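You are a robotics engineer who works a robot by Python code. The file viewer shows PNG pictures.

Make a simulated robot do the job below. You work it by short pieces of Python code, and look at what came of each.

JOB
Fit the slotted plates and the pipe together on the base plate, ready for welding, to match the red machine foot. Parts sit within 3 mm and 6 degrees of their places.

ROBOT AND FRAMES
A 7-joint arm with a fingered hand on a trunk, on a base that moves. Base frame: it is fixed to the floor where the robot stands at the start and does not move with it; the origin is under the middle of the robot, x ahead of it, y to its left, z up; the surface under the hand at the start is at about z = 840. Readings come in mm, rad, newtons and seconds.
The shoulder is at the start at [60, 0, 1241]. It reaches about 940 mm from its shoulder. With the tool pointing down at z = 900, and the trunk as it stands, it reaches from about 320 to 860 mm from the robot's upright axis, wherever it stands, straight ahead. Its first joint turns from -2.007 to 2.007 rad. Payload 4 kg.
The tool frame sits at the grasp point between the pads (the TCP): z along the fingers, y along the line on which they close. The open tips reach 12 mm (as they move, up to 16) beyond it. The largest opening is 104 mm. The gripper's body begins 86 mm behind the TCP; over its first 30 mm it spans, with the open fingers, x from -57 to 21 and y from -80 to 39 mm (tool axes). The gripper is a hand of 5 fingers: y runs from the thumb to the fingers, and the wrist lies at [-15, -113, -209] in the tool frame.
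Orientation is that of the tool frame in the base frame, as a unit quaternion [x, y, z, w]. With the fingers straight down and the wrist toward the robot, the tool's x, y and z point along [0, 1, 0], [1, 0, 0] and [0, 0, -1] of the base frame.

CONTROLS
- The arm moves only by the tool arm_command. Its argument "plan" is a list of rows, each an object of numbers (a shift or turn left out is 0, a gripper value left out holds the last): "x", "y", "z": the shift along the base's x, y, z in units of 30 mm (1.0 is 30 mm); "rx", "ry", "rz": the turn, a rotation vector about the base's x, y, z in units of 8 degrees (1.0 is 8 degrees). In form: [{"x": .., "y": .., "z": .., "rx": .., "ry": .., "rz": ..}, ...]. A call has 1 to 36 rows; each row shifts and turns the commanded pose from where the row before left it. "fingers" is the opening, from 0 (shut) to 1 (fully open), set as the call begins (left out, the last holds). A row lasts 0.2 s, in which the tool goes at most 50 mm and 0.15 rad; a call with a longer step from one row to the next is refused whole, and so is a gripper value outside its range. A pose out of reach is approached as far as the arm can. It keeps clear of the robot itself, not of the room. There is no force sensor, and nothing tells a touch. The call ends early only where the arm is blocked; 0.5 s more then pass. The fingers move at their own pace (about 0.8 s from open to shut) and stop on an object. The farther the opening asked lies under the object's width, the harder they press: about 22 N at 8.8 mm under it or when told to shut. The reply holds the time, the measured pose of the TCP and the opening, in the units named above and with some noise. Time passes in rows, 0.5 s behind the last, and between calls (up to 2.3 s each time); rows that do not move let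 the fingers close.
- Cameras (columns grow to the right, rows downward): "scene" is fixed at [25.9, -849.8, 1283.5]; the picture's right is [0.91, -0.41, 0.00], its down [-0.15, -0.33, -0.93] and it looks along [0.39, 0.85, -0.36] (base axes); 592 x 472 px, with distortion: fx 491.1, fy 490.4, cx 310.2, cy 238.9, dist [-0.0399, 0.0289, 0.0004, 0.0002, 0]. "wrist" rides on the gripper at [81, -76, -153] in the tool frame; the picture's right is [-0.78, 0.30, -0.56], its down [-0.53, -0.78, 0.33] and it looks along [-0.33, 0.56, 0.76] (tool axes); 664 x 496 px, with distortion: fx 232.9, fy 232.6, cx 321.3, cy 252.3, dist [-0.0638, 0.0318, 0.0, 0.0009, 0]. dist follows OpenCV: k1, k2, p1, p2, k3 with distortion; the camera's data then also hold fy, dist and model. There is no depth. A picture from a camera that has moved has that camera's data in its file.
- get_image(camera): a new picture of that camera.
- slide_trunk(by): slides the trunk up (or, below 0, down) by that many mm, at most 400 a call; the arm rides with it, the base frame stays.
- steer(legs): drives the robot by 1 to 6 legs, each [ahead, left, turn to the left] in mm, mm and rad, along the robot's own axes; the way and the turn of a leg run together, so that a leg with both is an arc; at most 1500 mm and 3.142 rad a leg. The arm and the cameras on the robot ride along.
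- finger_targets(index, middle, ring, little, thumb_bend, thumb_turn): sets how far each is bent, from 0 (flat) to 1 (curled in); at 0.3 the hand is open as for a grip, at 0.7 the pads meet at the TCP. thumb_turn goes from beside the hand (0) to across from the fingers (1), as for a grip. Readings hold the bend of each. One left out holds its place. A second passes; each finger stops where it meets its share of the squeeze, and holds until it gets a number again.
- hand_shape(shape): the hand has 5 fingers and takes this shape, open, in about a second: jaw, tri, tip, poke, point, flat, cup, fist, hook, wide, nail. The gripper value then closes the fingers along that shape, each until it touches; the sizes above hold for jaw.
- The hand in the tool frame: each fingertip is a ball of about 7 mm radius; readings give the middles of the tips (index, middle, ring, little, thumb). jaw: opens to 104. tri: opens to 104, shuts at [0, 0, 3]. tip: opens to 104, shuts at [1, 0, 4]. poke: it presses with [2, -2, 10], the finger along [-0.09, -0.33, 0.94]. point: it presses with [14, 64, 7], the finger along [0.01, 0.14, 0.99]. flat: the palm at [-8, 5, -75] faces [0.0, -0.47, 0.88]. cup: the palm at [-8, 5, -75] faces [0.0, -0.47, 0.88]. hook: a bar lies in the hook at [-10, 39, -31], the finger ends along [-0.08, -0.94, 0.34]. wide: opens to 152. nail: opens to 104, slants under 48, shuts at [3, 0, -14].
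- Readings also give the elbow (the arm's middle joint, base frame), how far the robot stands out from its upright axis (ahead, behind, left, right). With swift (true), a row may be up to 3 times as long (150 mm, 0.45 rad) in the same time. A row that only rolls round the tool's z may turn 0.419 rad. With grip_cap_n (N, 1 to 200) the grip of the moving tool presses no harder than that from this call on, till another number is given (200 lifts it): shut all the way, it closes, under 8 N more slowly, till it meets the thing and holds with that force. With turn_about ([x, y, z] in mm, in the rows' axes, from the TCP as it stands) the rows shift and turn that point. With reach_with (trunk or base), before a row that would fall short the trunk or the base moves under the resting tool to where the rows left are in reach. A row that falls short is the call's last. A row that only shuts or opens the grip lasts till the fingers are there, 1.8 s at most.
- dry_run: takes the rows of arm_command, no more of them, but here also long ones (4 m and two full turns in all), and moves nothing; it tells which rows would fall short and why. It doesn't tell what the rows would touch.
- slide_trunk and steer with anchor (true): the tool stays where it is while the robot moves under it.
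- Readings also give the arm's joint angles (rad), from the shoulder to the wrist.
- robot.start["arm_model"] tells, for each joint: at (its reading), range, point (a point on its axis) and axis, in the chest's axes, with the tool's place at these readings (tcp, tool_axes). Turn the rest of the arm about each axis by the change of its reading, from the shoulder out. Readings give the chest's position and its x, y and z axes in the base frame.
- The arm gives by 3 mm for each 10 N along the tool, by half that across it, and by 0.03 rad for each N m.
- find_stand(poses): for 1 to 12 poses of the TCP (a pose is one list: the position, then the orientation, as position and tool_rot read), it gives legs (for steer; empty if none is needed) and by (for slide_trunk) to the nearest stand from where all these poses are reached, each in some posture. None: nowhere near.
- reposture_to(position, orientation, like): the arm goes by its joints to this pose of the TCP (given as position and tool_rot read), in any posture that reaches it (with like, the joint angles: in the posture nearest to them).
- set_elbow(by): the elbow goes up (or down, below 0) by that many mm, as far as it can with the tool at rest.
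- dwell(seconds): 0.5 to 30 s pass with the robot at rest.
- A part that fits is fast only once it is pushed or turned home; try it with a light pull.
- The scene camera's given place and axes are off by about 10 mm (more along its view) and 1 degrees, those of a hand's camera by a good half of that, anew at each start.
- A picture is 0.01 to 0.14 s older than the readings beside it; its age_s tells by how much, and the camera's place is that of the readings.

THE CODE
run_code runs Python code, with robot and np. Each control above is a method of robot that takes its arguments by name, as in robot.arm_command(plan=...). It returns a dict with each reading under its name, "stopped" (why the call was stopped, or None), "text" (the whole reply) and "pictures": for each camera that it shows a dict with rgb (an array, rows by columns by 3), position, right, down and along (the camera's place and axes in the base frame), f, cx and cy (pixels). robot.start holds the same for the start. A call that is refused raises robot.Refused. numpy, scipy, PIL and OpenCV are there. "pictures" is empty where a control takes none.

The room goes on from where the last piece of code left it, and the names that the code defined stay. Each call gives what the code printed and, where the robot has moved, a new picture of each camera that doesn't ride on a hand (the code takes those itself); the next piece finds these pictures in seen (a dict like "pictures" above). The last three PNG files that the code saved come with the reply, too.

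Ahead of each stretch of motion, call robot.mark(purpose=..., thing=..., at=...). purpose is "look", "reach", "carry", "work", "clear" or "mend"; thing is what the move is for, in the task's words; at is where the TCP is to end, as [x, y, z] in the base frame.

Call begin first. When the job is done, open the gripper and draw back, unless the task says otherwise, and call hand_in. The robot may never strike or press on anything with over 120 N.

Request:
begin()

```text
The code runs in /workdir/runs/start0.
t: 0.0
position: [354.8, -293.1, 1150.4]
tool_rot: [0.707, 0.707, 0.0, 0.0]
grip_width: 103.3
shape: jaw
bend: [0.3, 0.3, 0.3, 0.3, 0.3, 0.97]
fingertips: [[6.1, 58.3, 2.7], [-11.0, 58.9, 3.8], [-27.5, 59.1, 0.0], [-43.3, 57.4, -18.9], [0.9, -58.8, 2.1]]
joint angles: [1.449, 0.271, 0.464, 2.007, 0.726, 0.66, -1.553]
elbow: [71.7, -92.9, 1578.6]
trunk travel left (down, up): [-821.0, 169.0]
robot x, y, heading: [-0.1, 0.7, -0.001]
stands out: [431.0, 276.0, 276.0, 355.0]
chest position: [0.4, 0.5, 1241.2]
chest axes: [[1.0, 0.0, -0.0005], [0.0, 1.0, 0.0003], [0.0005, -0.0003, 1.0]]
at 0 s; pictures: scene
```

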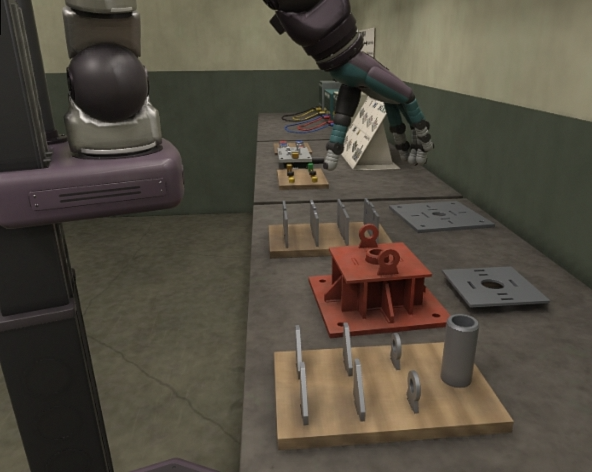

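```python
import numpy as np, cv2, json
from PIL import Image
print(robot.start.keys())
print({k:v for k,v in robot.start.items() if k not in ('pictures',)})
r=robot.get_image(camera='scene'); p=r['pictures']['scene']
print({k:v for k,v in p.items() if k!='rgb'})
Image.fromarray(p['rgb']).resize((592*2,472*2),Image.LANCZOS).save('s0.png')
r=robot.get_image(camera='wrist'); w=r['pictures']['wrist']
print({k:v for k,v in w.items() if k!='rgb'})
Image.fromarray(w['rgb']).resize((664*2,496*2),Image.LANCZOS).save('w0.png')
```

```text
dict_keys(['stopped', 'text', 't', 'position', 'tool_rot', 'grip_width', 'shape', 'bend', 'fingertips', 'joint angles', 'elbow', 'trunk travel left (down, up)', 'robot x, y, heading', 'stands out', 'chest position', 'chest axes', 'pictures', 'arm_model'])
{'stopped': None, 'text': 't: 0.0\nposition: [354.8, -293.1, 1150.4]\ntool_rot: [0.707, 0.707, 0.0, 0.0]\ngrip_width: 103.3\nshape: jaw\nbend: [0.3, 0.3, 0.3, 0.3, 0.3, 0.97]\nfingertips: [[6.1, 58.3, 2.7], [-11.0, 58.9, 3.8], [-27.5, 59.1, 0.0], [-43.3, 57.4, -18.9], [0.9, -58.8, 2.1]]\njoint angles: [1.449, 0.271, 0.464, 2.007, 0.726, 0.66, -1.553]\nelbow: [71.7, -92.9, 1578.6]\ntrunk travel left (down, up): [-821.0, 169.0]\nrobot x, y, heading: [-0.1, 0.7, -0.001]\nstands out: [431.0, 276.0, 276.0, 355.0]\nchest position: [0.4, 0.5, 1241.2]\nchest axes: [[1.0, 0.0, -0.0005], [0.0, 1.0, 0.0003], [0.0005, -0.0003, 1.0]]', 't': 0.0, 'position': [354.8, -293.1, 1150.4], 'tool_rot': [0.707, 0.707, 0.0, 0.0], 'grip_width': 103.3, 'shape': 'jaw', 'bend': [0.3, 0.3, 0.3, 0.3, 0.3, 0.97], 'fingertips': [[6.1, 58.3, 2.7], [-11.0, 58.9, 3.8], [-27.5, 59.1, 0.0], [-43.3, 57.4, -18.9], [0.9, -58.8, 2.1]], 'joint angles': [1.449, 0.271, 0.464, 2.007, 0.726, 0.66, -1.553], 'elbow': [71.7, -92.9, 1578.6],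 'trunk travel left (down, up)': [-821.0, 169.0], 'robot x, y, heading': [-0.1, 0.7, -0.001], 'stands out': [431.0, 276.0, 276.0, 355.0], 'chest position': [0.4, 0.5, 1241.2], 'chest axes': [[1.0, 0.0, -0.0005], [0.0, 1.0, 0.0003], [0.0005, -0.0003, 1.0]], 'arm_model': {'at': [1.44827, 0.27122, 0.46373, 2.00783, 0.72588, 0.65973, -1.55404], 'range': [[-1.95477, 1.95477], [-0.31416, 2.70526], [-2.56563, 2.56563], [0.03491, 2.6529], [-2.86234, 2.86234], [-2.00713, 2.00713], [-3.00197, 3.00197]], 'point': [[59.4, 0.4, -99.9], [59.4, 0.4, 0.1], [62.8, -27.5, 101.3], [70.7, -92.5, 337.4], [124.9, -161.2, 267.5], [240.1, -307.1, 118.8], [282.2, -307.1, 63.0]], 'axis': [[0.0005, -0.0003, -1.0], [0.9925, 0.1223, 0.0005], [0.0323, -0.2655, 0.9636], [0.835, 0.5371, 0.12], [0.4841, -0.613, -0.6244], [0.7982, 0.017, 0.6021], [0.6022, -0.0003, -0.7983]], 'slides': [False, False, False, False, False, False, False], 'tcp': [353.7, -292.2, -90.3], 'tool_axes': [[0.0, 1.0, -0.0004], [1.0, 0.0, 0.0005], [0.0005, -0.0004, -1.0]]}}
{'position': array([  25.9, -849.8, 1283.5]), 'right': array([ 0.9105, -0.4134,  0.    ]), 'down': array([-0.1491, -0.3283, -0.9327]), 'along': array([ 0.3856,  0.8493, -0.3605]), 'f': 491.1, 'cx': 310.2, 'cy': 238.9, 'fy': 490.4, 'dist': array([-0.0399,  0.0289,  0.0004,  0.0002,  0.    ]), 'model': 'radial', 'age_s': 0.05}
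{'position': array([ 278. , -211.4, 1303.3]), 'right': array([ 0.2977, -0.7765,  0.5552]), 'down': array([-0.777 , -0.5351, -0.3318]), 'along': array([ 0.5547, -0.3327, -0.7626]), 'f': 232.9, 'cx': 321.3, 'cy': 252.3, 'fy': 232.6, 'dist': array([-0.0638,  0.0318,  0.    ,  0.0009,  0.    ]), 'model': 'radial', 'age_s': 0.031}
at 0 s; pictures: s0.png, w0.png
```

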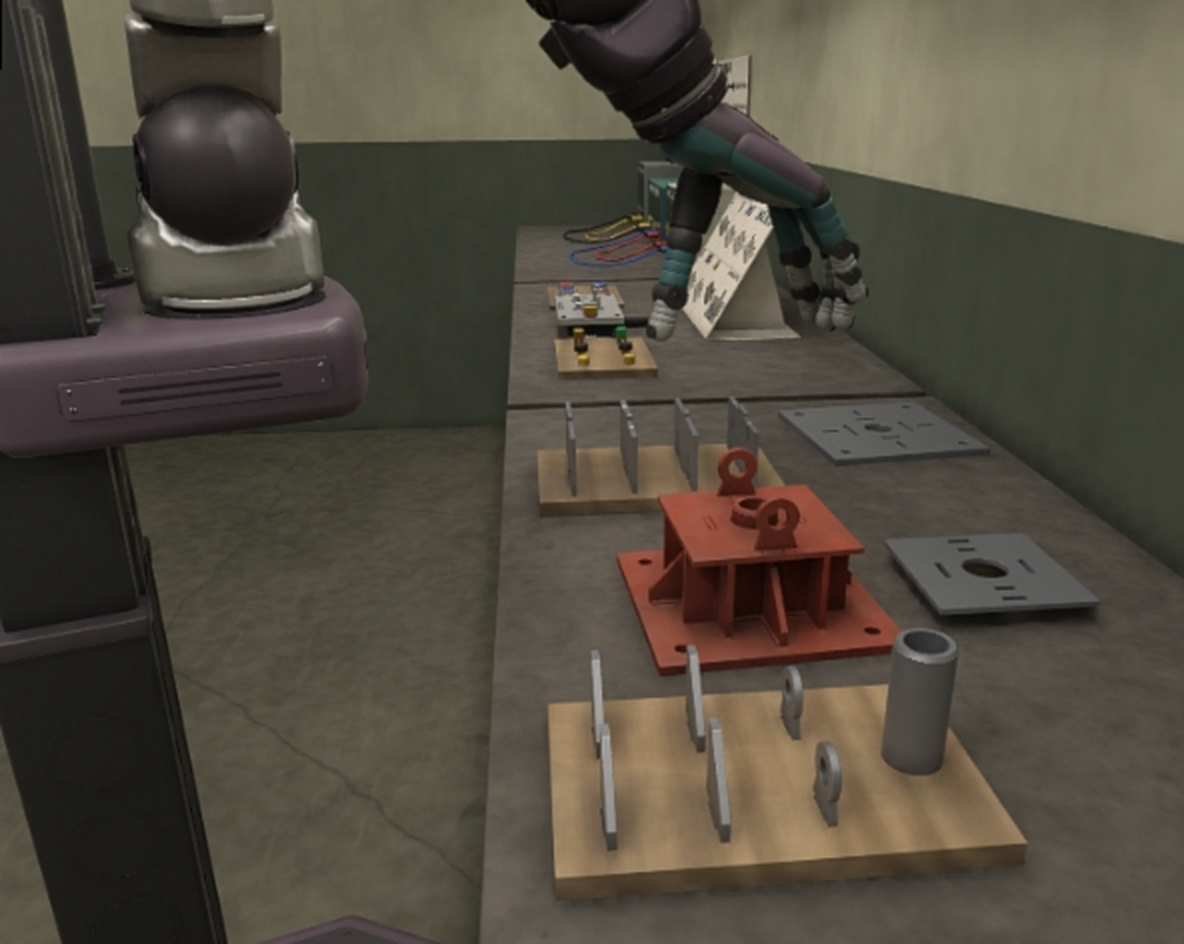

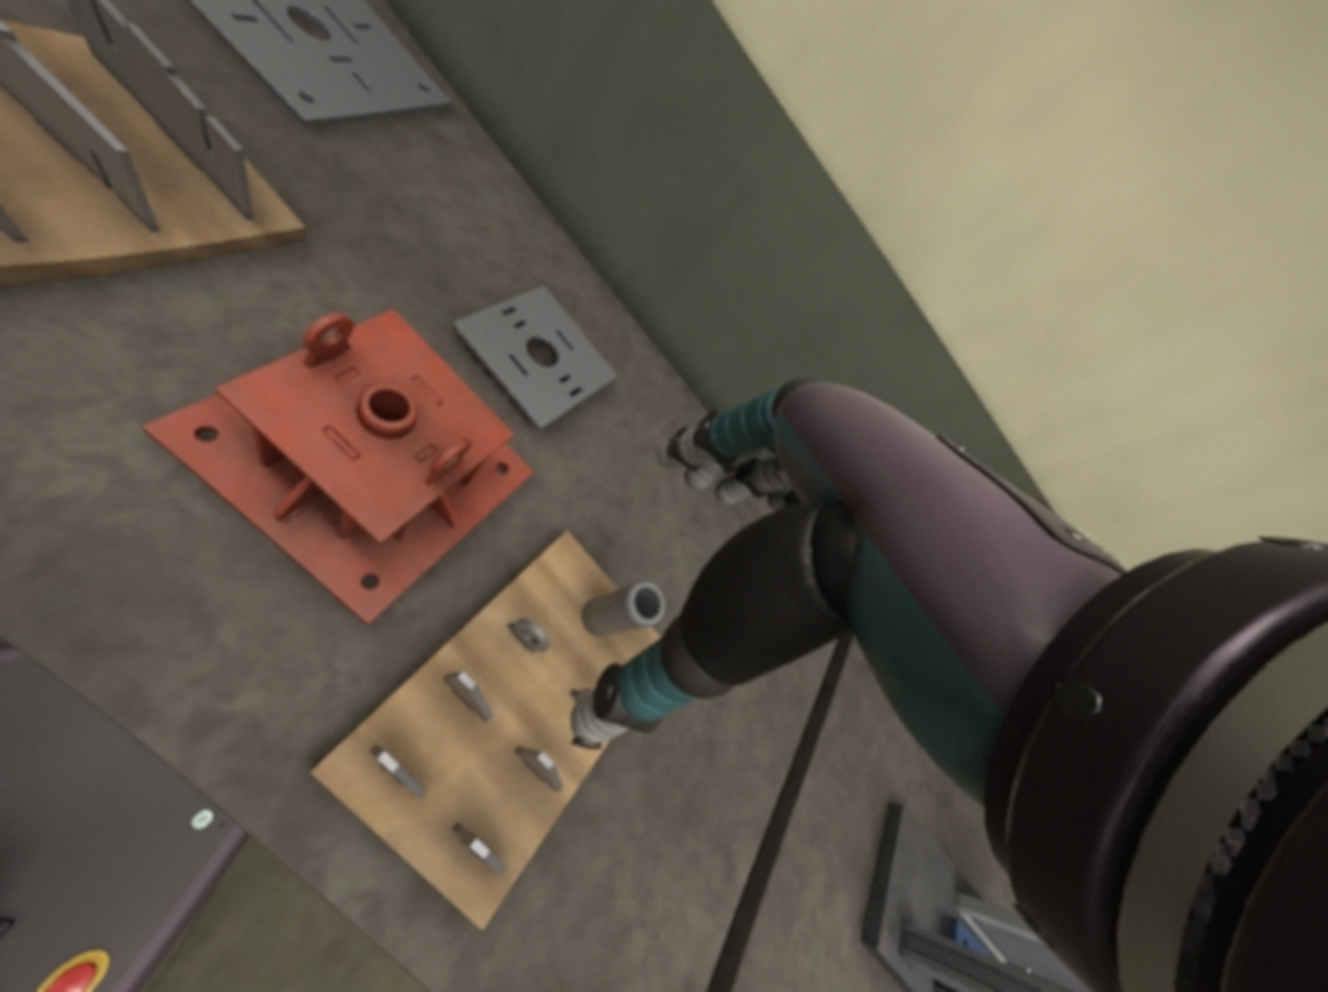

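```python
import numpy as np, cv2, pickle, os
from PIL import Image, ImageDraw
from scipy.spatial.transform import Rotation as Rot
np.set_printoptions(precision=2, suppress=True, linewidth=160)
def grab(cam,n=4):
    ps=[robot.get_image(camera=cam) for _ in range(n)]
    p=dict(ps[-1]['pictures'][cam])
    p['rgb']=np.mean([q['pictures'][cam]['rgb'].astype(np.float32) for q in ps],0)
    for k in ('position','right','down','along'):
        p[k]=np.mean([q['pictures'][cam][k] for q in ps],0)
    p['read']=[{k:v for k,v in q.items() if k not in('pictures',)} for q in ps]
    return p
def camR(p):
    R=np.array([p['right'],p['down'],p['along']]).T
    u,s,vt=np.linalg.svd(R); return u@vt
def K(p): return np.array([[p['f'],0,p['cx']],[0,p['fy'],p['cy']],[0,0,1.]])
def proj(p,X):
    X=np.atleast_2d(np.array(X,float)); c=(X-p['position'])@camR(p)
    x=c[:,0]/c[:,2]; y=c[:,1]/c[:,2]; r2=x*x+y*y
    k1,k2,p1,p2,k3=p['dist']; rad=1+k1*r2+k2*r2*r2+k3*r2**3
    xd=x*rad+2*p1*x*y+p2*(r2+2*x*x); yd=y*rad+p1*(r2+2*y*y)+2*p2*x*y
    return np.stack([xd*p['f']+p['cx'],yd*p['fy']+p['cy']],1)
def rays(p,uv):
    uv=np.atleast_2d(np.array(uv,float))
    n=cv2.undistortPointsIter(uv.reshape(-1,1,2),K(p),np.array(p['dist']),None,None,(3,60,1e-10)).reshape(-1,2)
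    d=np.c_[n,np.ones(len(n))]@camR(p).T
    return d/np.linalg.norm(d,axis=1)[:,None]
def onplane(p,uv,z,ax=2):
    d=rays(p,uv); t=(z-p['position'][ax])/d[:,ax]
    return p['position']+d*t[:,None]
def tri(obs):
    A=np.zeros((3,3)); b=np.zeros(3)
    for p,uv in obs:
        d=rays(p,uv)[0]; M=np.eye(3)-np.outer(d,d); A+=M; b+=M@p['position']
    X=np.linalg.solve(A,b)
    return X,[proj(p,X)[0]-np.array(uv) for p,uv in obs]
def zoom(p,box,name,s=6,pts=None,segs=None,grid=True,gain=1.0,gamma=1.0):
    x0,y0,x1,y1=box
    img=np.clip(255*(np.clip(p['rgb']*gain,0,255)/255.)**gamma,0,255).astype(np.uint8)
    M=np.array([[s,0,-(x0)*s],[0,s,-(y0)*s]],float)
    out=cv2.warpAffine(img,M,(int((x1-x0)*s),int((y1-y0)*s)),flags=cv2.INTER_CUBIC)
    im=Image.fromarray(out); d=ImageDraw.Draw(im)
    if grid:
        for x in range(int(np.ceil(x0/10))*10,x1,10):
            d.line([((x-x0)*s,0),((x-x0)*s,8)],fill=(255,255,0)); d.text(((x-x0)*s+2,8),str(x),fill=(255,255,0))
        for y in range(int(np.ceil(y0/10))*10,y1,10):
            d.line([(0,(y-y0)*s),(8,(y-y0)*s)],fill=(255,255,0)); d.text((10,(y-y0)*s-5),str(y),fill=(255,255,0))
    if segs is not None:
        for sg in segs:
            d.line([((u-x0)*s,(v-y0)*s) for u,v in sg],fill=(0,255,0))
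    if pts is not None:
        for u,v in pts:
            a,b=(u-x0)*s,(v-y0)*s; d.line([(a-4,b),(a+4,b)],fill=(0,255,255)); d.line([(a,b-4),(a,b+4)],fill=(0,255,255))
    im.save(name)
S0=grab('scene',10); W0=grab('wrist',10)
zoom(S0,(295,210,465,345),'a.png',s=8,gamma=0.7)
zoom(S0,(255,185,505,265),'b.png',s=6,gamma=0.8)
zoom(S0,(265,300,525,455),'c.png',s=6,gamma=0.8)
```

```text
at 0 s; pictures: a.png, b.png, c.png
```

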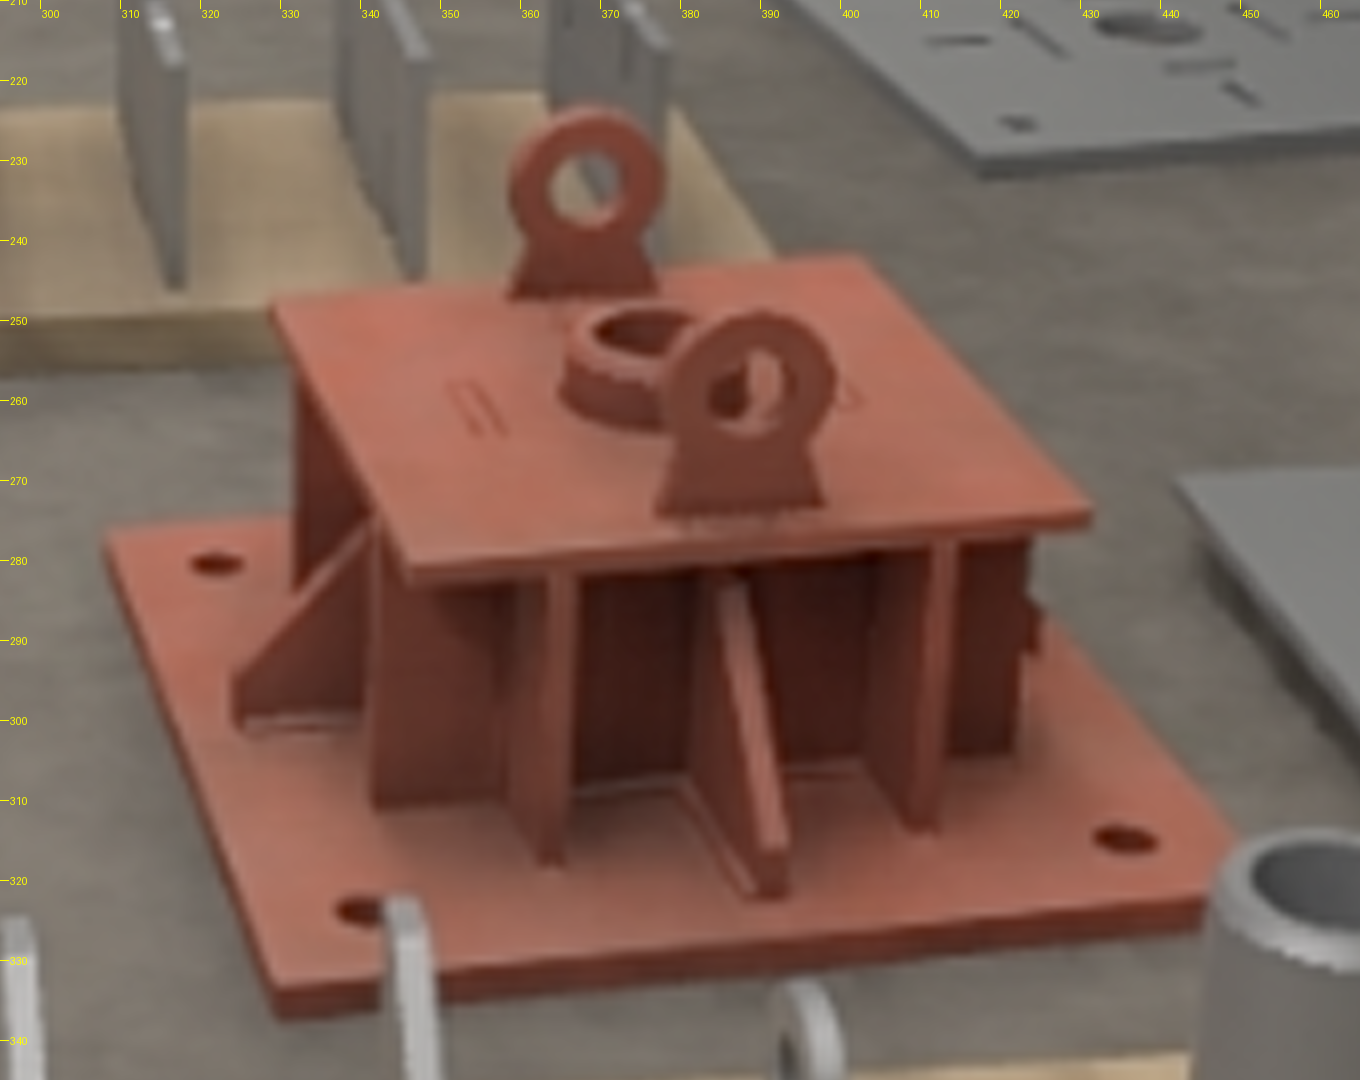

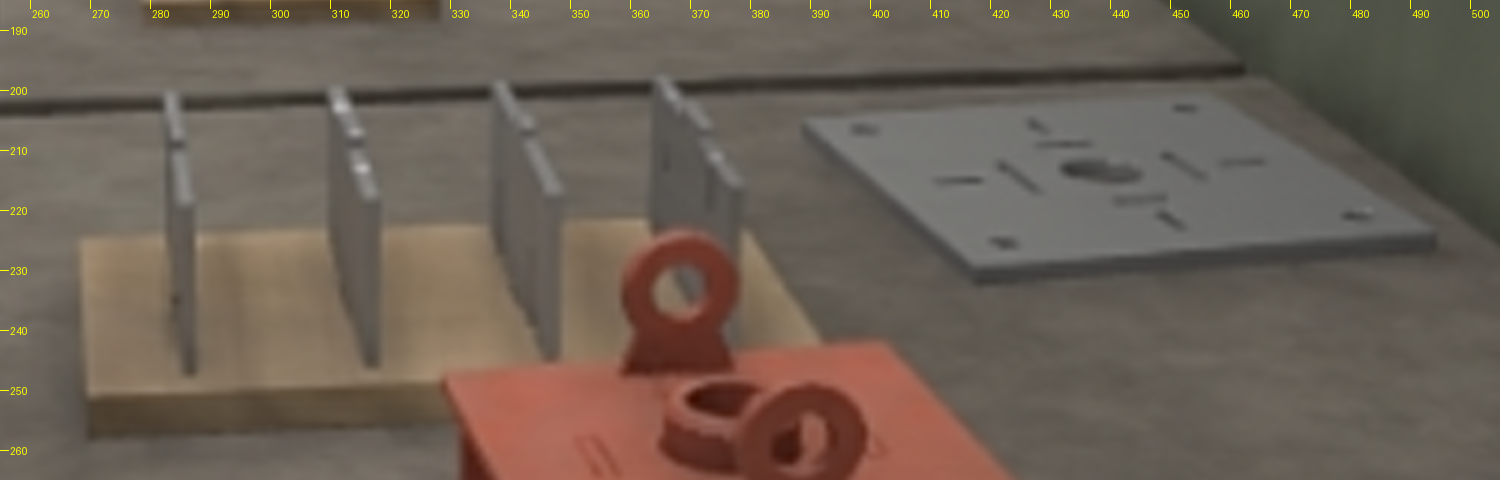

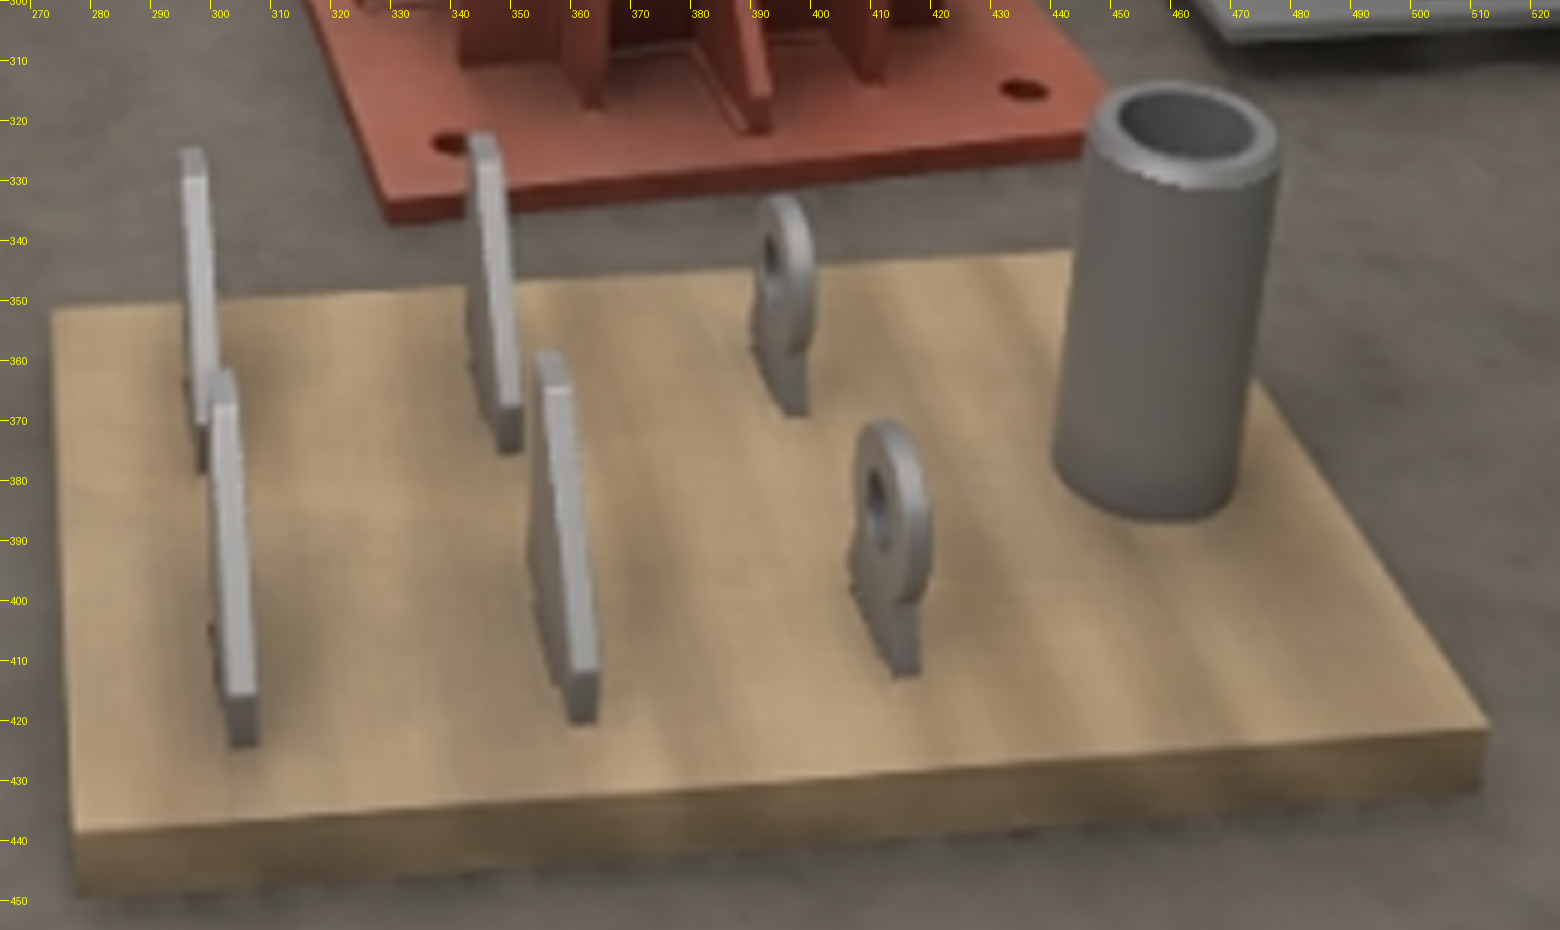

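```python
zoom(W0,(60,130,320,320),'a.png',s=6,gamma=0.8)
zoom(W0,(0,0,240,150),'b.png',s=6,gamma=0.8)
zoom(W0,(145,255,345,475),'c.png',s=6,gamma=0.8)
for nm,uv,z in [('rackA',[(273.5,351.5),(277.5,438.5),(513,420.5)],840),('rackA bottom',[(278,450),(511,432)],820),
  ('red base',[(308,276.5),(329.5,333.5)],828),('base',[(388.5,205.5),(417.5,230),(494.5,224),(456,200.5)],828),('rackB',[(268.3,225),(269.5,251),(378,221)],840)]:
    print(nm,onplane(S0,uv,z))
print(tri([(S0,(273.5,351.5)),(W0,(156,386))]))
print(tri([(S0,(277.5,438.5)),(W0,(242,464))]))
print(tri([(S0,(308,276.5)),(W0,(72,214.5))]))
print(tri([(S0,(329.5,333.5)),(W0,(184,311))]))
print(tri([(S0,(417.5,230)),(W0,(152,61))]))
print(tri([(S0,(494.5,224)),(W0,(225,51))]))
```

```text
rackA [[ 244.22 -229.24  840.  ]
 [ 183.38 -406.09  840.  ]
 [ 469.59 -503.05  840.  ]]
rackA bottom [[ 184.09 -404.55  820.  ]
 [ 470.98 -502.31  820.  ]]
red base [[ 416.06   20.97  828.  ]
 [ 356.67 -201.44  828.  ]]
base [[ 855.97  386.15  828.  ]
 [ 804.94  164.14  828.  ]
 [1032.29  115.25  828.  ]
 [1086.18  342.7   828.  ]]
rackB [[440.23 336.83 840.  ]
 [380.23 162.48 840.  ]
 [728.04 242.66 840.  ]]
(array([ 238.3 , -238.95,  847.72]), [array([-1.53, -0.04]), array([ 1.62, -1.42])])
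(array([ 178.89, -413.39,  848.03]), [array([-1.5, -0. ]), array([ 0.87, -1.28])])
(array([406.2 ,   5.58, 836.39]), [array([-1.28,  0.11]), array([ 2.23, -0.75])])
(array([ 348.64, -212.95,  836.33]), [array([-1.14,  0.16]), array([ 1.03, -0.76])])
(array([801.55, 160.59, 829.3 ]), [array([-0.21,  0.14]), array([ 0.24, -0.15])])
(array([1026.88,  108.81,  832.03]), [array([ 0.4, -0.4]), array([-0.37,  0.38])])
at 0 s; pictures: a.png, b.png, c.png
```

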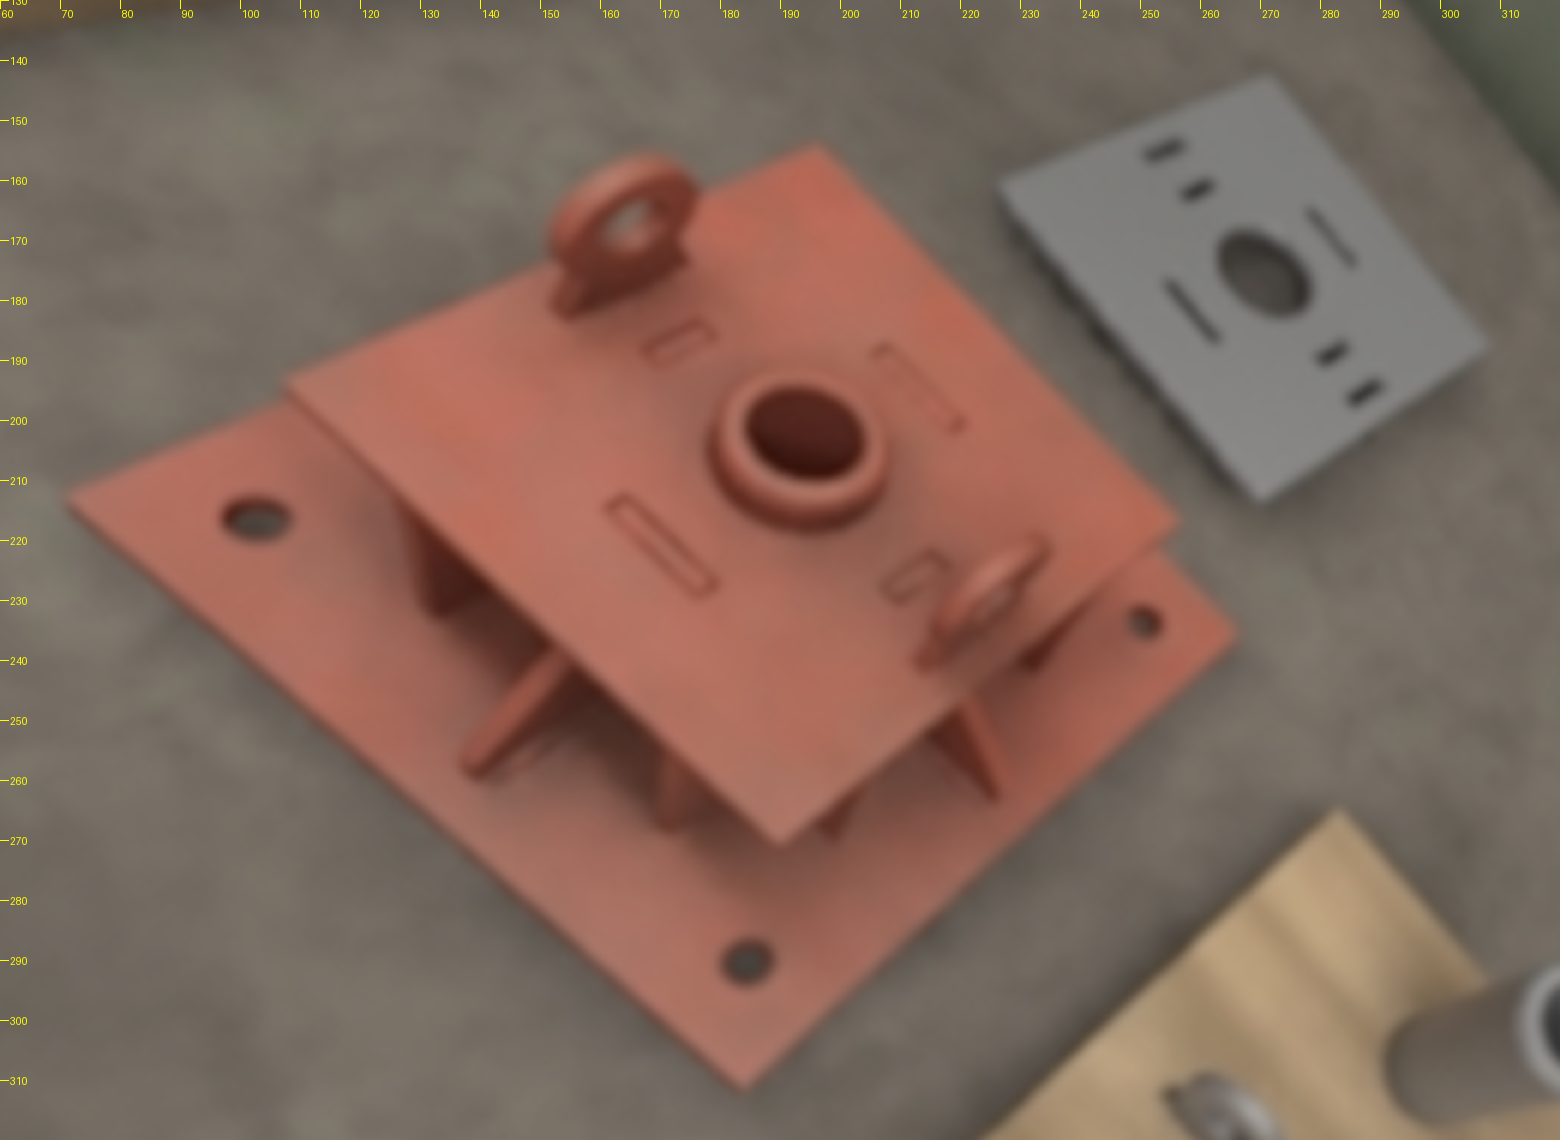

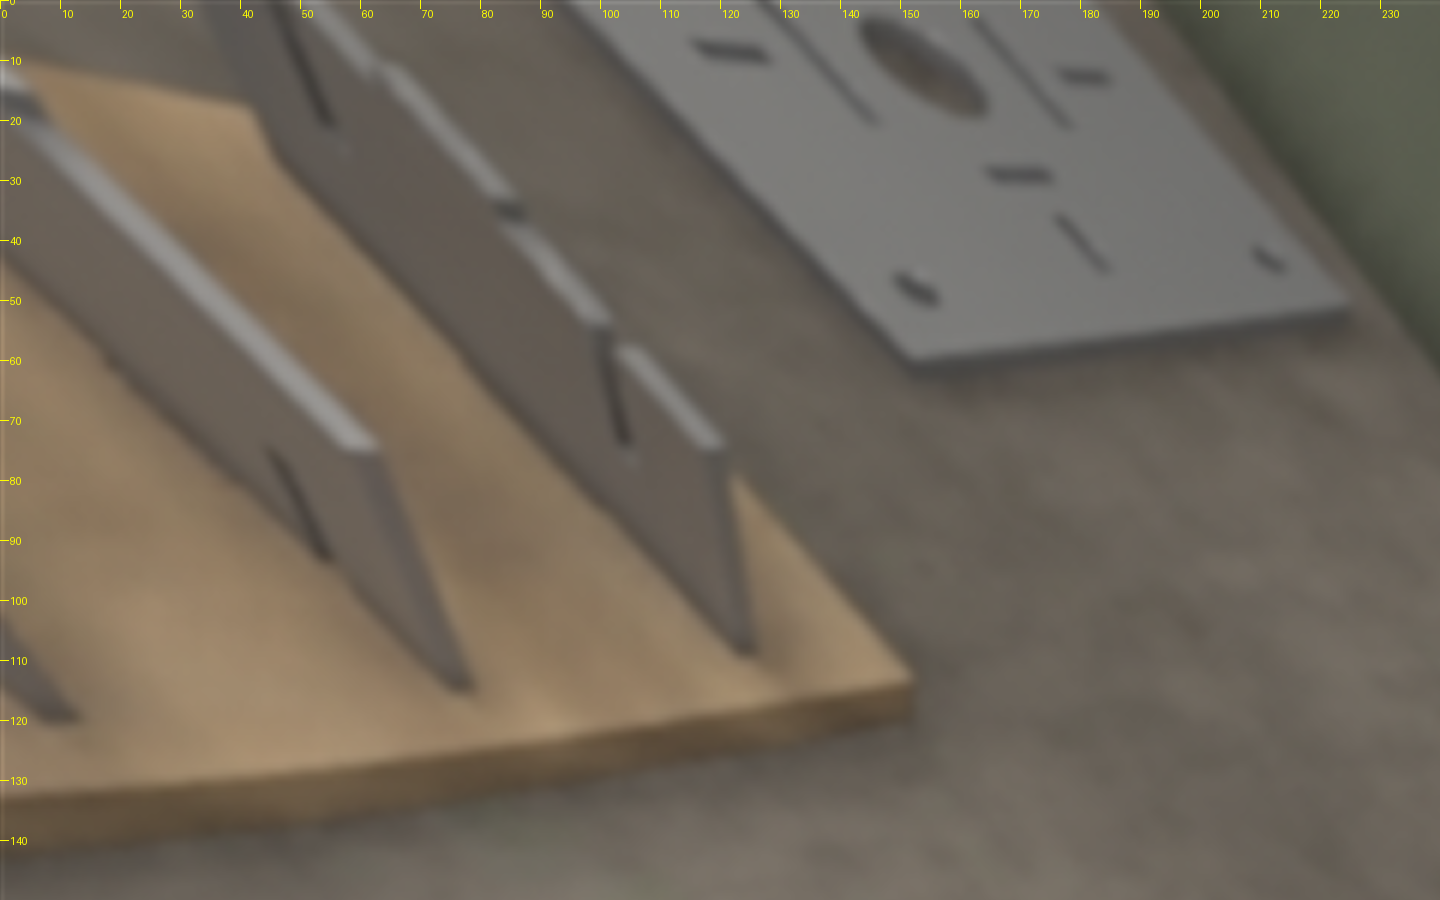

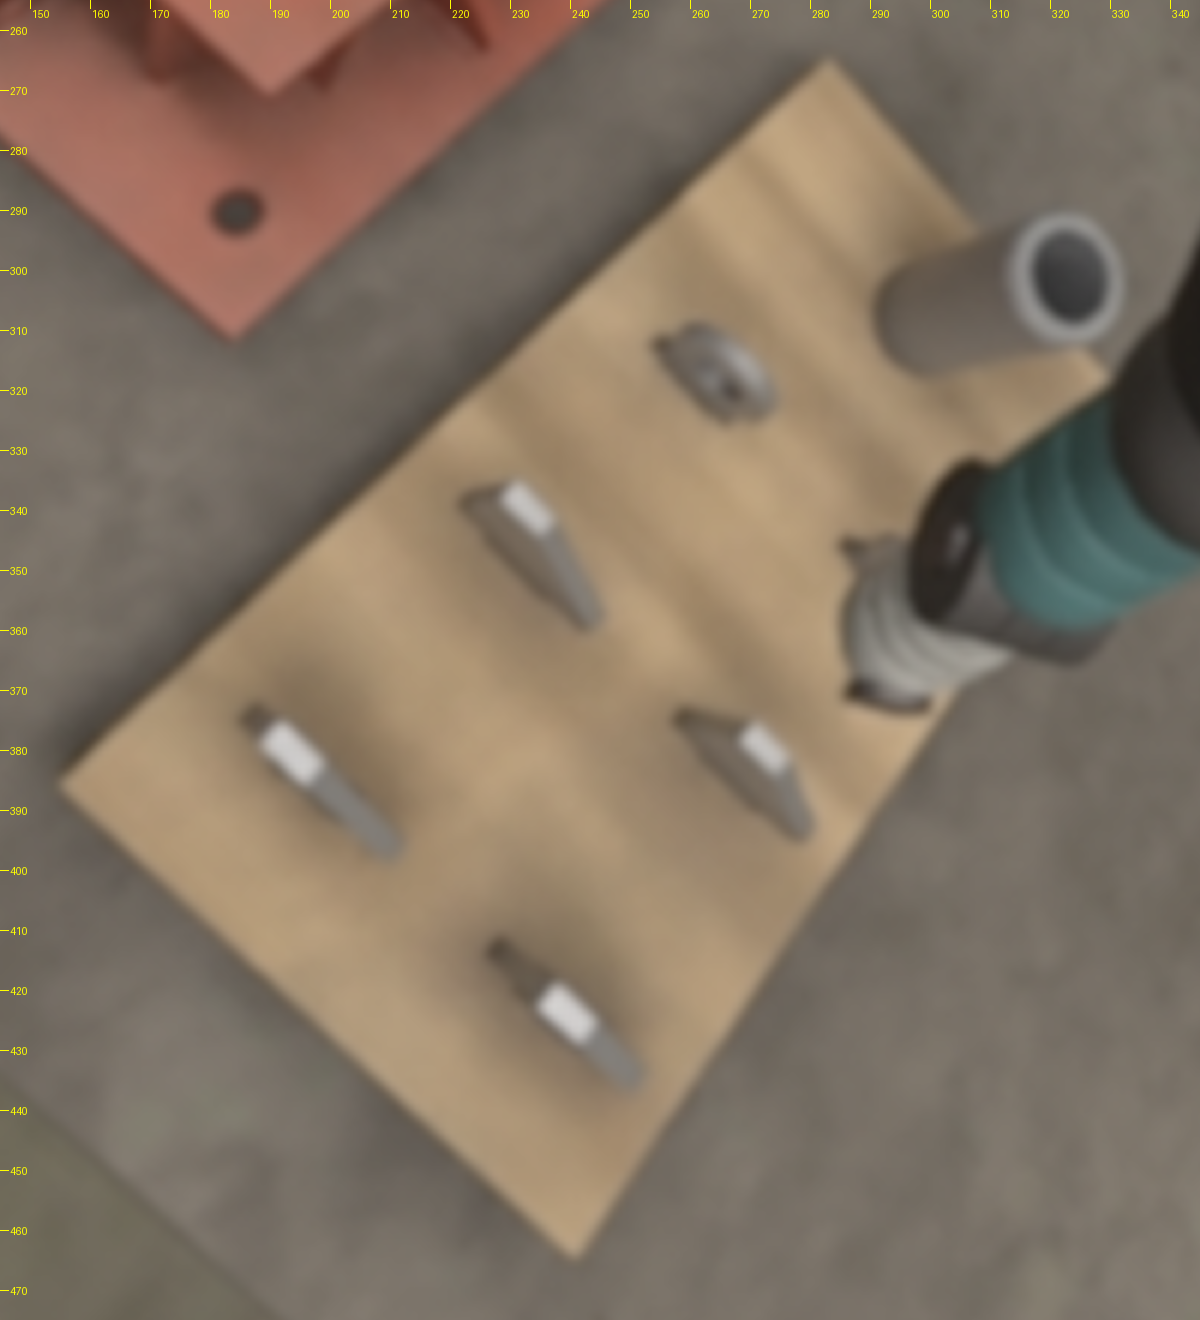

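```python
for q in W0['read'][:6]: print(q.get('position'),q.get('tool_rot'),q.get('joint angles'),q.get('robot x, y, heading'),q.get('grip_width'),q.get('t'))
print(W0['read'][0])
for i in range(4):
    w=robot.get_image(camera='wrist')['pictures']['wrist']; print(w['position'],w['right'].tolist(),w['along'].tolist())
zoom(W0,(0,290,260,496),'a.png',s=5,gamma=0.7)
zoom(S0,(0,100,300,472),'b.png',s=3,gamma=0.6)
zoom(S0,(430,255,560,320),'c.png',s=10,gamma=0.8)
print('edge',onplane(S0,[(240.5,470),(253.5,205),(258,114)],825))
print('edge w',onplane(W0,[(12,325),(122,416),(215,495)],825))
```

```text
None None None None None None
None None None None None None
None None None None None None
None None None None None None
None None None None None None
None None None None None None
{'stopped': None, 'text': 'taken', 'taken': ''}
[ 278.  -211.4 1303.3] [0.2977, -0.7765, 0.5552] [0.5547, -0.3327, -0.7626]
[ 278.  -211.4 1303.3] [0.2977, -0.7765, 0.5552] [0.5547, -0.3327, -0.7626]
[ 278.  -211.4 1303.3] [0.2977, -0.7765, 0.5552] [0.5547, -0.3327, -0.7626]
[ 278.  -211.4 1303.3] [0.2977, -0.7765, 0.5552] [0.5547, -0.3327, -0.7626]
edge [[ 131.21 -420.32  825.  ]
 [ 476.19  574.91  825.  ]
 [1251.24 2816.78  825.  ]]
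edge w [[ 251.39  -51.06  825.  ]
 [ 190.78 -222.49  825.  ]
 [ 132.51 -399.01  825.  ]]
at 0 s; pictures: a.png, b.png, c.png
```

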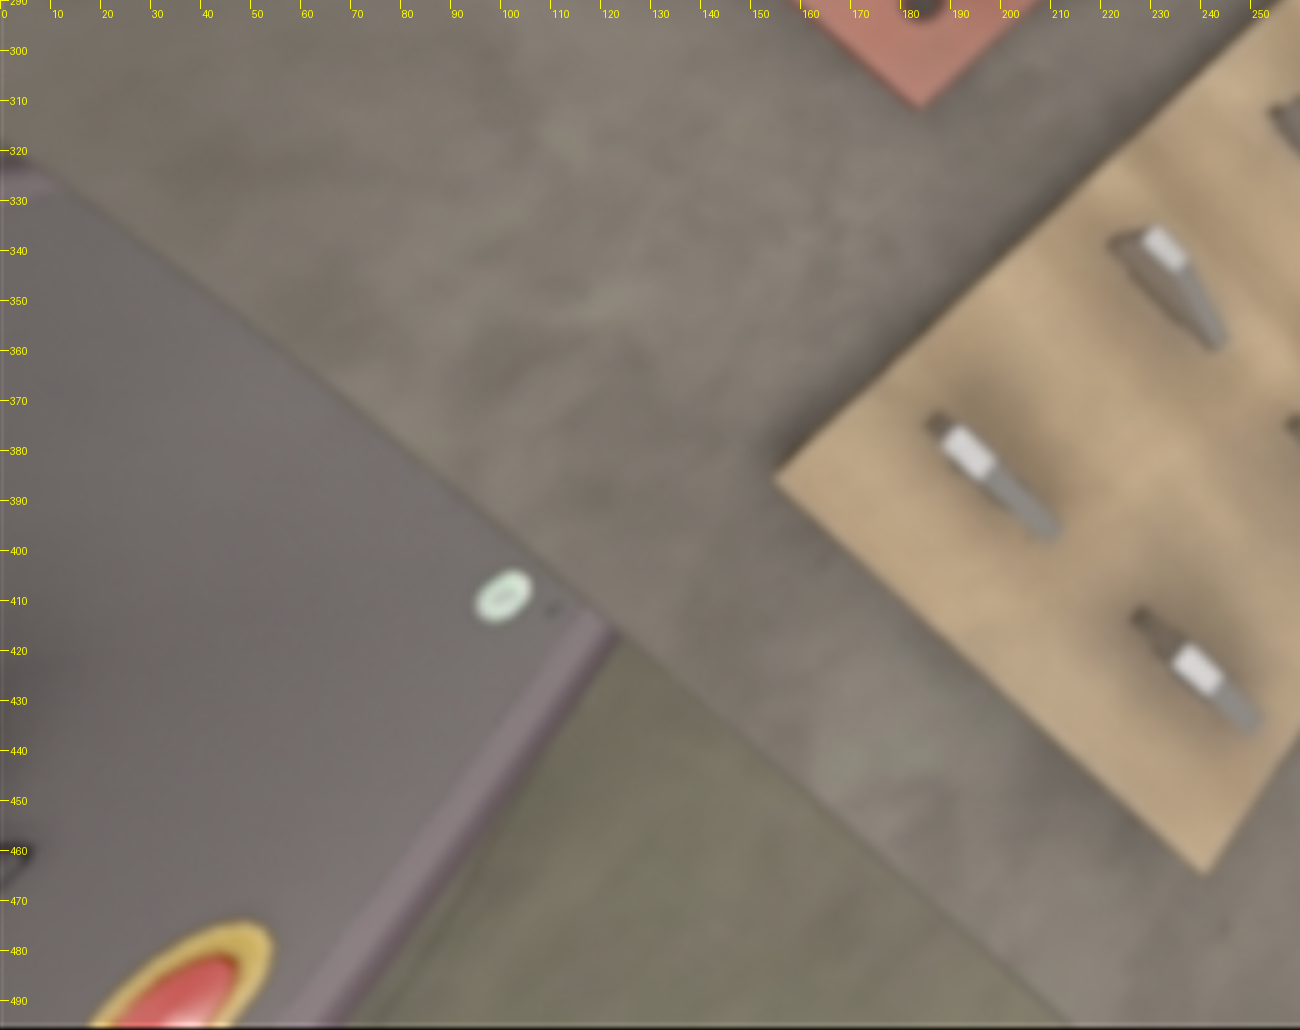

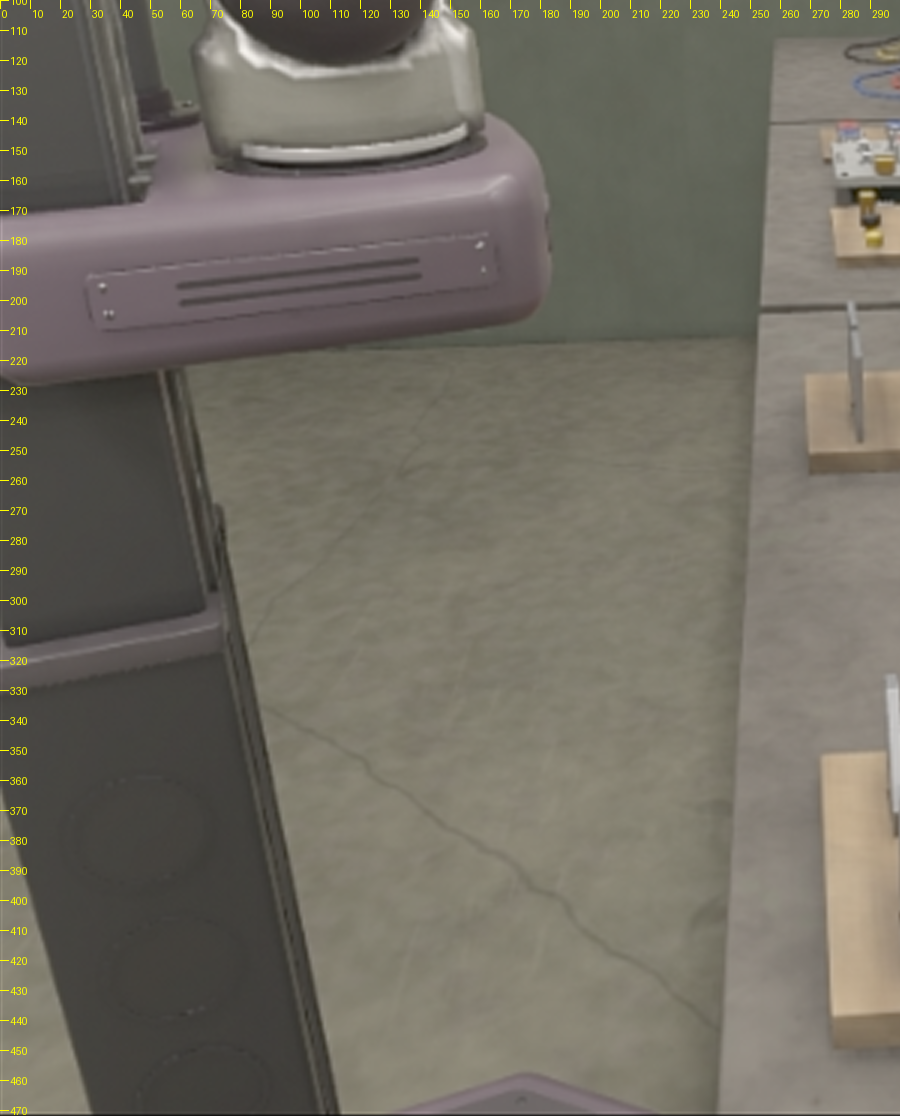

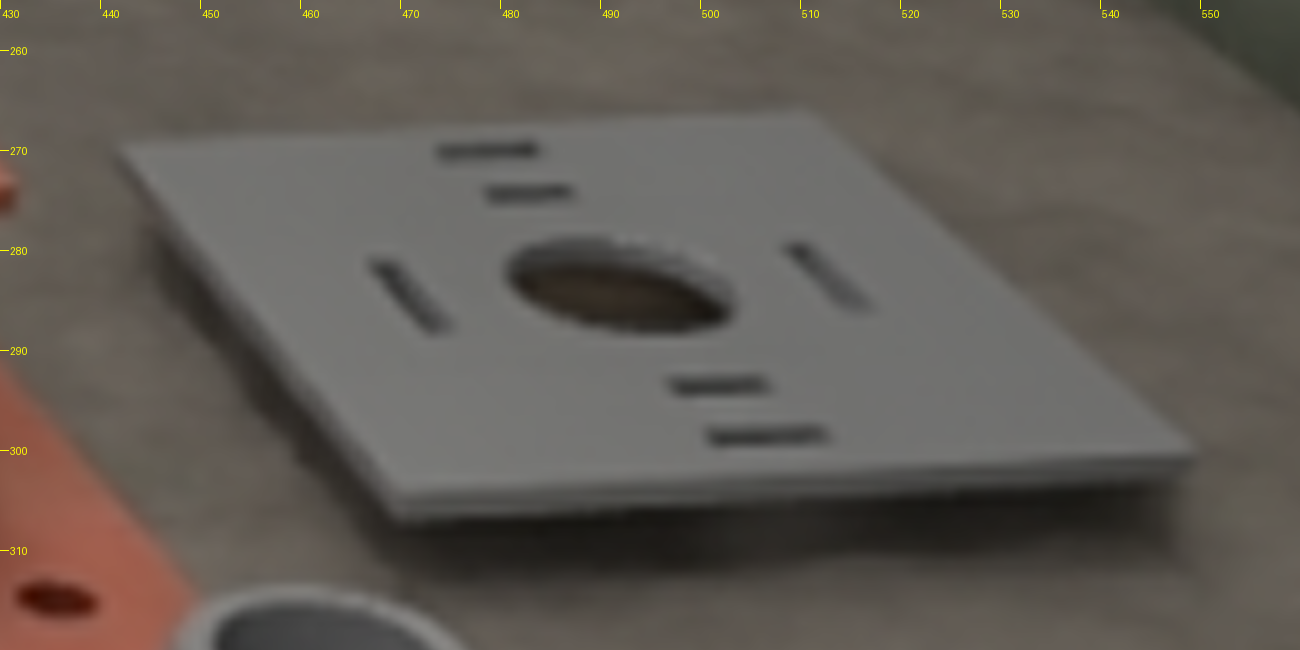

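```python
from scipy.optimize import least_squares
pairs={
'rA0':((273.5,351.5),(154.5,385.8)),'rA1':((277.5,438.5),(241,465)),
'rb0':((307.8,276.3),(70.5,212.5)),'rb1':((329.5,333.5),(184,311.5)),
'rh0':((322,280.3),(102.7,216.3)),'rh1':((340.5,323.8),(184.6,290.2)),'rh2':((435.6,314.8),(250.7,233.6)),
'rt0':((328.5,247.7),(107,194)),'rt1':((346,280.7),(190,271)),'rt2':((431.5,273.8),(257,217)),'rt3':((402.3,242),(196.5,153.5)),
'tp0':((441.2,269.4),(225.8,160.3)),'tp1':((469.5,304.5),(270,214)),'tp2':((550,300.3),(308.3,187.5)),'tp3':((510,266),(271.5,141.7)),
'bp1':((417.5,229.8),(152,60)),'bp2':((494.5,223.7),(226,50.3)),'bh1':((422.2,225.4),(152.8,48.2)),'bh2':((481,220.9),(211.3,43.3)),
'pipe':((462.6,320.2),(323.4,301)),'rpipe':((377,251.5),(194.2,202)),
}
def adj(p,d):
    q=dict(p); R=Rot.from_rotvec(d[3:6]).as_matrix()@camR(p); q['position']=p['position']+d[:3]; q['right'],q['down'],q['along']=R.T; return q
names=list(pairs)
X0=np.array([tri([(S0,pairs[n][0]),(W0,pairs[n][1])])[0] for n in names])
groups=[['rA0','rA1'],['rb0','rb1','rh0','rh1','rh2','bp1','bp2','bh1','bh2'],['rt0','rt1','rt2','rt3'],['tp0','tp1','tp2','tp3']]
def res(x):
    s=adj(S0,x[:6]); w=adj(W0,x[6:12]); X=x[12:].reshape(-1,3)
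    r=[(proj(s,X)-np.array([pairs[n][0] for n in names])).ravel()/0.4,(proj(w,X)-np.array([pairs[n][1] for n in names])).ravel()/0.5,x[:3]/7,x[3:6]/0.012,x[6:9]/3.5,x[9:12]/0.006]
    for g in groups:
        z=X[[names.index(n) for n in g],2]; r.append((z-z.mean())/0.3)
    return np.concatenate(r)
o=least_squares(res,np.r_[np.zeros(12),X0.ravel()]); print(o.cost,o.x[:12]*np.r_[1,1,1,57.3,57.3,57.3,1,1,1,57.3,57.3,57.3])
X=dict(zip(names,o.x[12:].reshape(-1,3)))
th=np.radians(-18.9); Rt=Rot.from_euler('z',th).as_matrix()
for n in names: print(n,X[n],X[n]@Rt)
S0a=adj(S0,o.x[:6]); W0a=adj(W0,o.x[6:12])
for a,b in [('rb0','rb1'),('rt0','rt1'),('rt1','rt2'),('rt2','rt3'),('tp0','tp1'),('tp1','tp2'),('tp2','tp3'),('tp3','tp0'),('bp1','bp2'),('rh0','rh1'),('rh1','rh2'),('bh1','bh2')]: print(a,b,np.linalg.norm(X[a]-X[b]))
print('base corner',onplane(S0a,(175,458),276,ax=1),onplane(S0a,(175,458),250,ax=1))
```

```text
5.491328081358394 [-3.28  1.25  3.31  0.2   0.13  0.11  0.82 -0.31 -0.83 -0.13  0.32  0.07]
rA0 [ 234.73 -237.21  852.8 ] [ 298.91 -148.39  852.8 ]
rA1 [ 175.36 -411.32  852.76] [ 299.14 -332.34  852.76]
rb0 [400.51   3.76 844.62] [377.69 133.29 844.62]
rb1 [ 342.87 -214.24  844.55] [393.78 -91.62 844.55]
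rh0 [418.67 -26.76 844.65] [404.77 110.3  844.65]
rh1 [ 373.99 -194.98  844.62] [416.99 -63.33 844.62]
rh2 [ 542.43 -238.95  844.61] [590.59 -50.37 844.61]
rt0 [425.28 -40.78 922.13] [415.56  99.17 922.13]
rt1 [ 386.05 -188.48  922.19] [426.29 -53.27 922.19]
rt2 [ 534.56 -227.27  922.23] [579.35 -41.86 922.23]
rt3 [575.14 -78.01 922.22] [569.4  112.5  922.22]
tp0 [ 659.29 -105.24  856.28] [657.84 113.99 856.28]
tp1 [ 607.65 -251.06  856.3 ] [656.22 -40.69 856.3 ]
tp2 [ 755.04 -300.81  856.24] [811.77 -40.02 856.24]
tp3 [ 804.83 -153.49  856.3 ] [811.15 115.49 856.3 ]
bp1 [780.24 145.87 844.55] [690.93 390.74 844.55]
bp2 [1002.37   96.7   844.61] [917.01 416.18 844.61]
bh1 [811.35 166.05 844.63] [713.82 419.91 844.63]
bh2 [982.23 128.02 844.63] [887.8  439.27 844.63]
pipe [ 446.73 -406.66  946.56] [ 554.37 -240.03  946.56]
rpipe [ 480.12 -133.19  938.64] [497.38  29.51 938.64]
rb0 rb1 225.4867271444099
rt0 rt1 152.82015247932748
rt1 rt2 153.4895750855411
rt2 rt3 154.6778105946734
tp0 tp1 154.6969601368007
tp1 tp2 155.55533999493792
tp2 tp3 155.51030909514728
tp3 tp0 153.32190021919857
bp1 bp2 227.50568833830926
rh0 rh1 174.05226844508883
rh1 rh2 174.08005386912365
bh1 bh2 175.05623092406893
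base corner [[107.95 276.   218.37]] [[105.98 250.   243.07]]
at 0 s; pictures: none, as the robot has not moved
```

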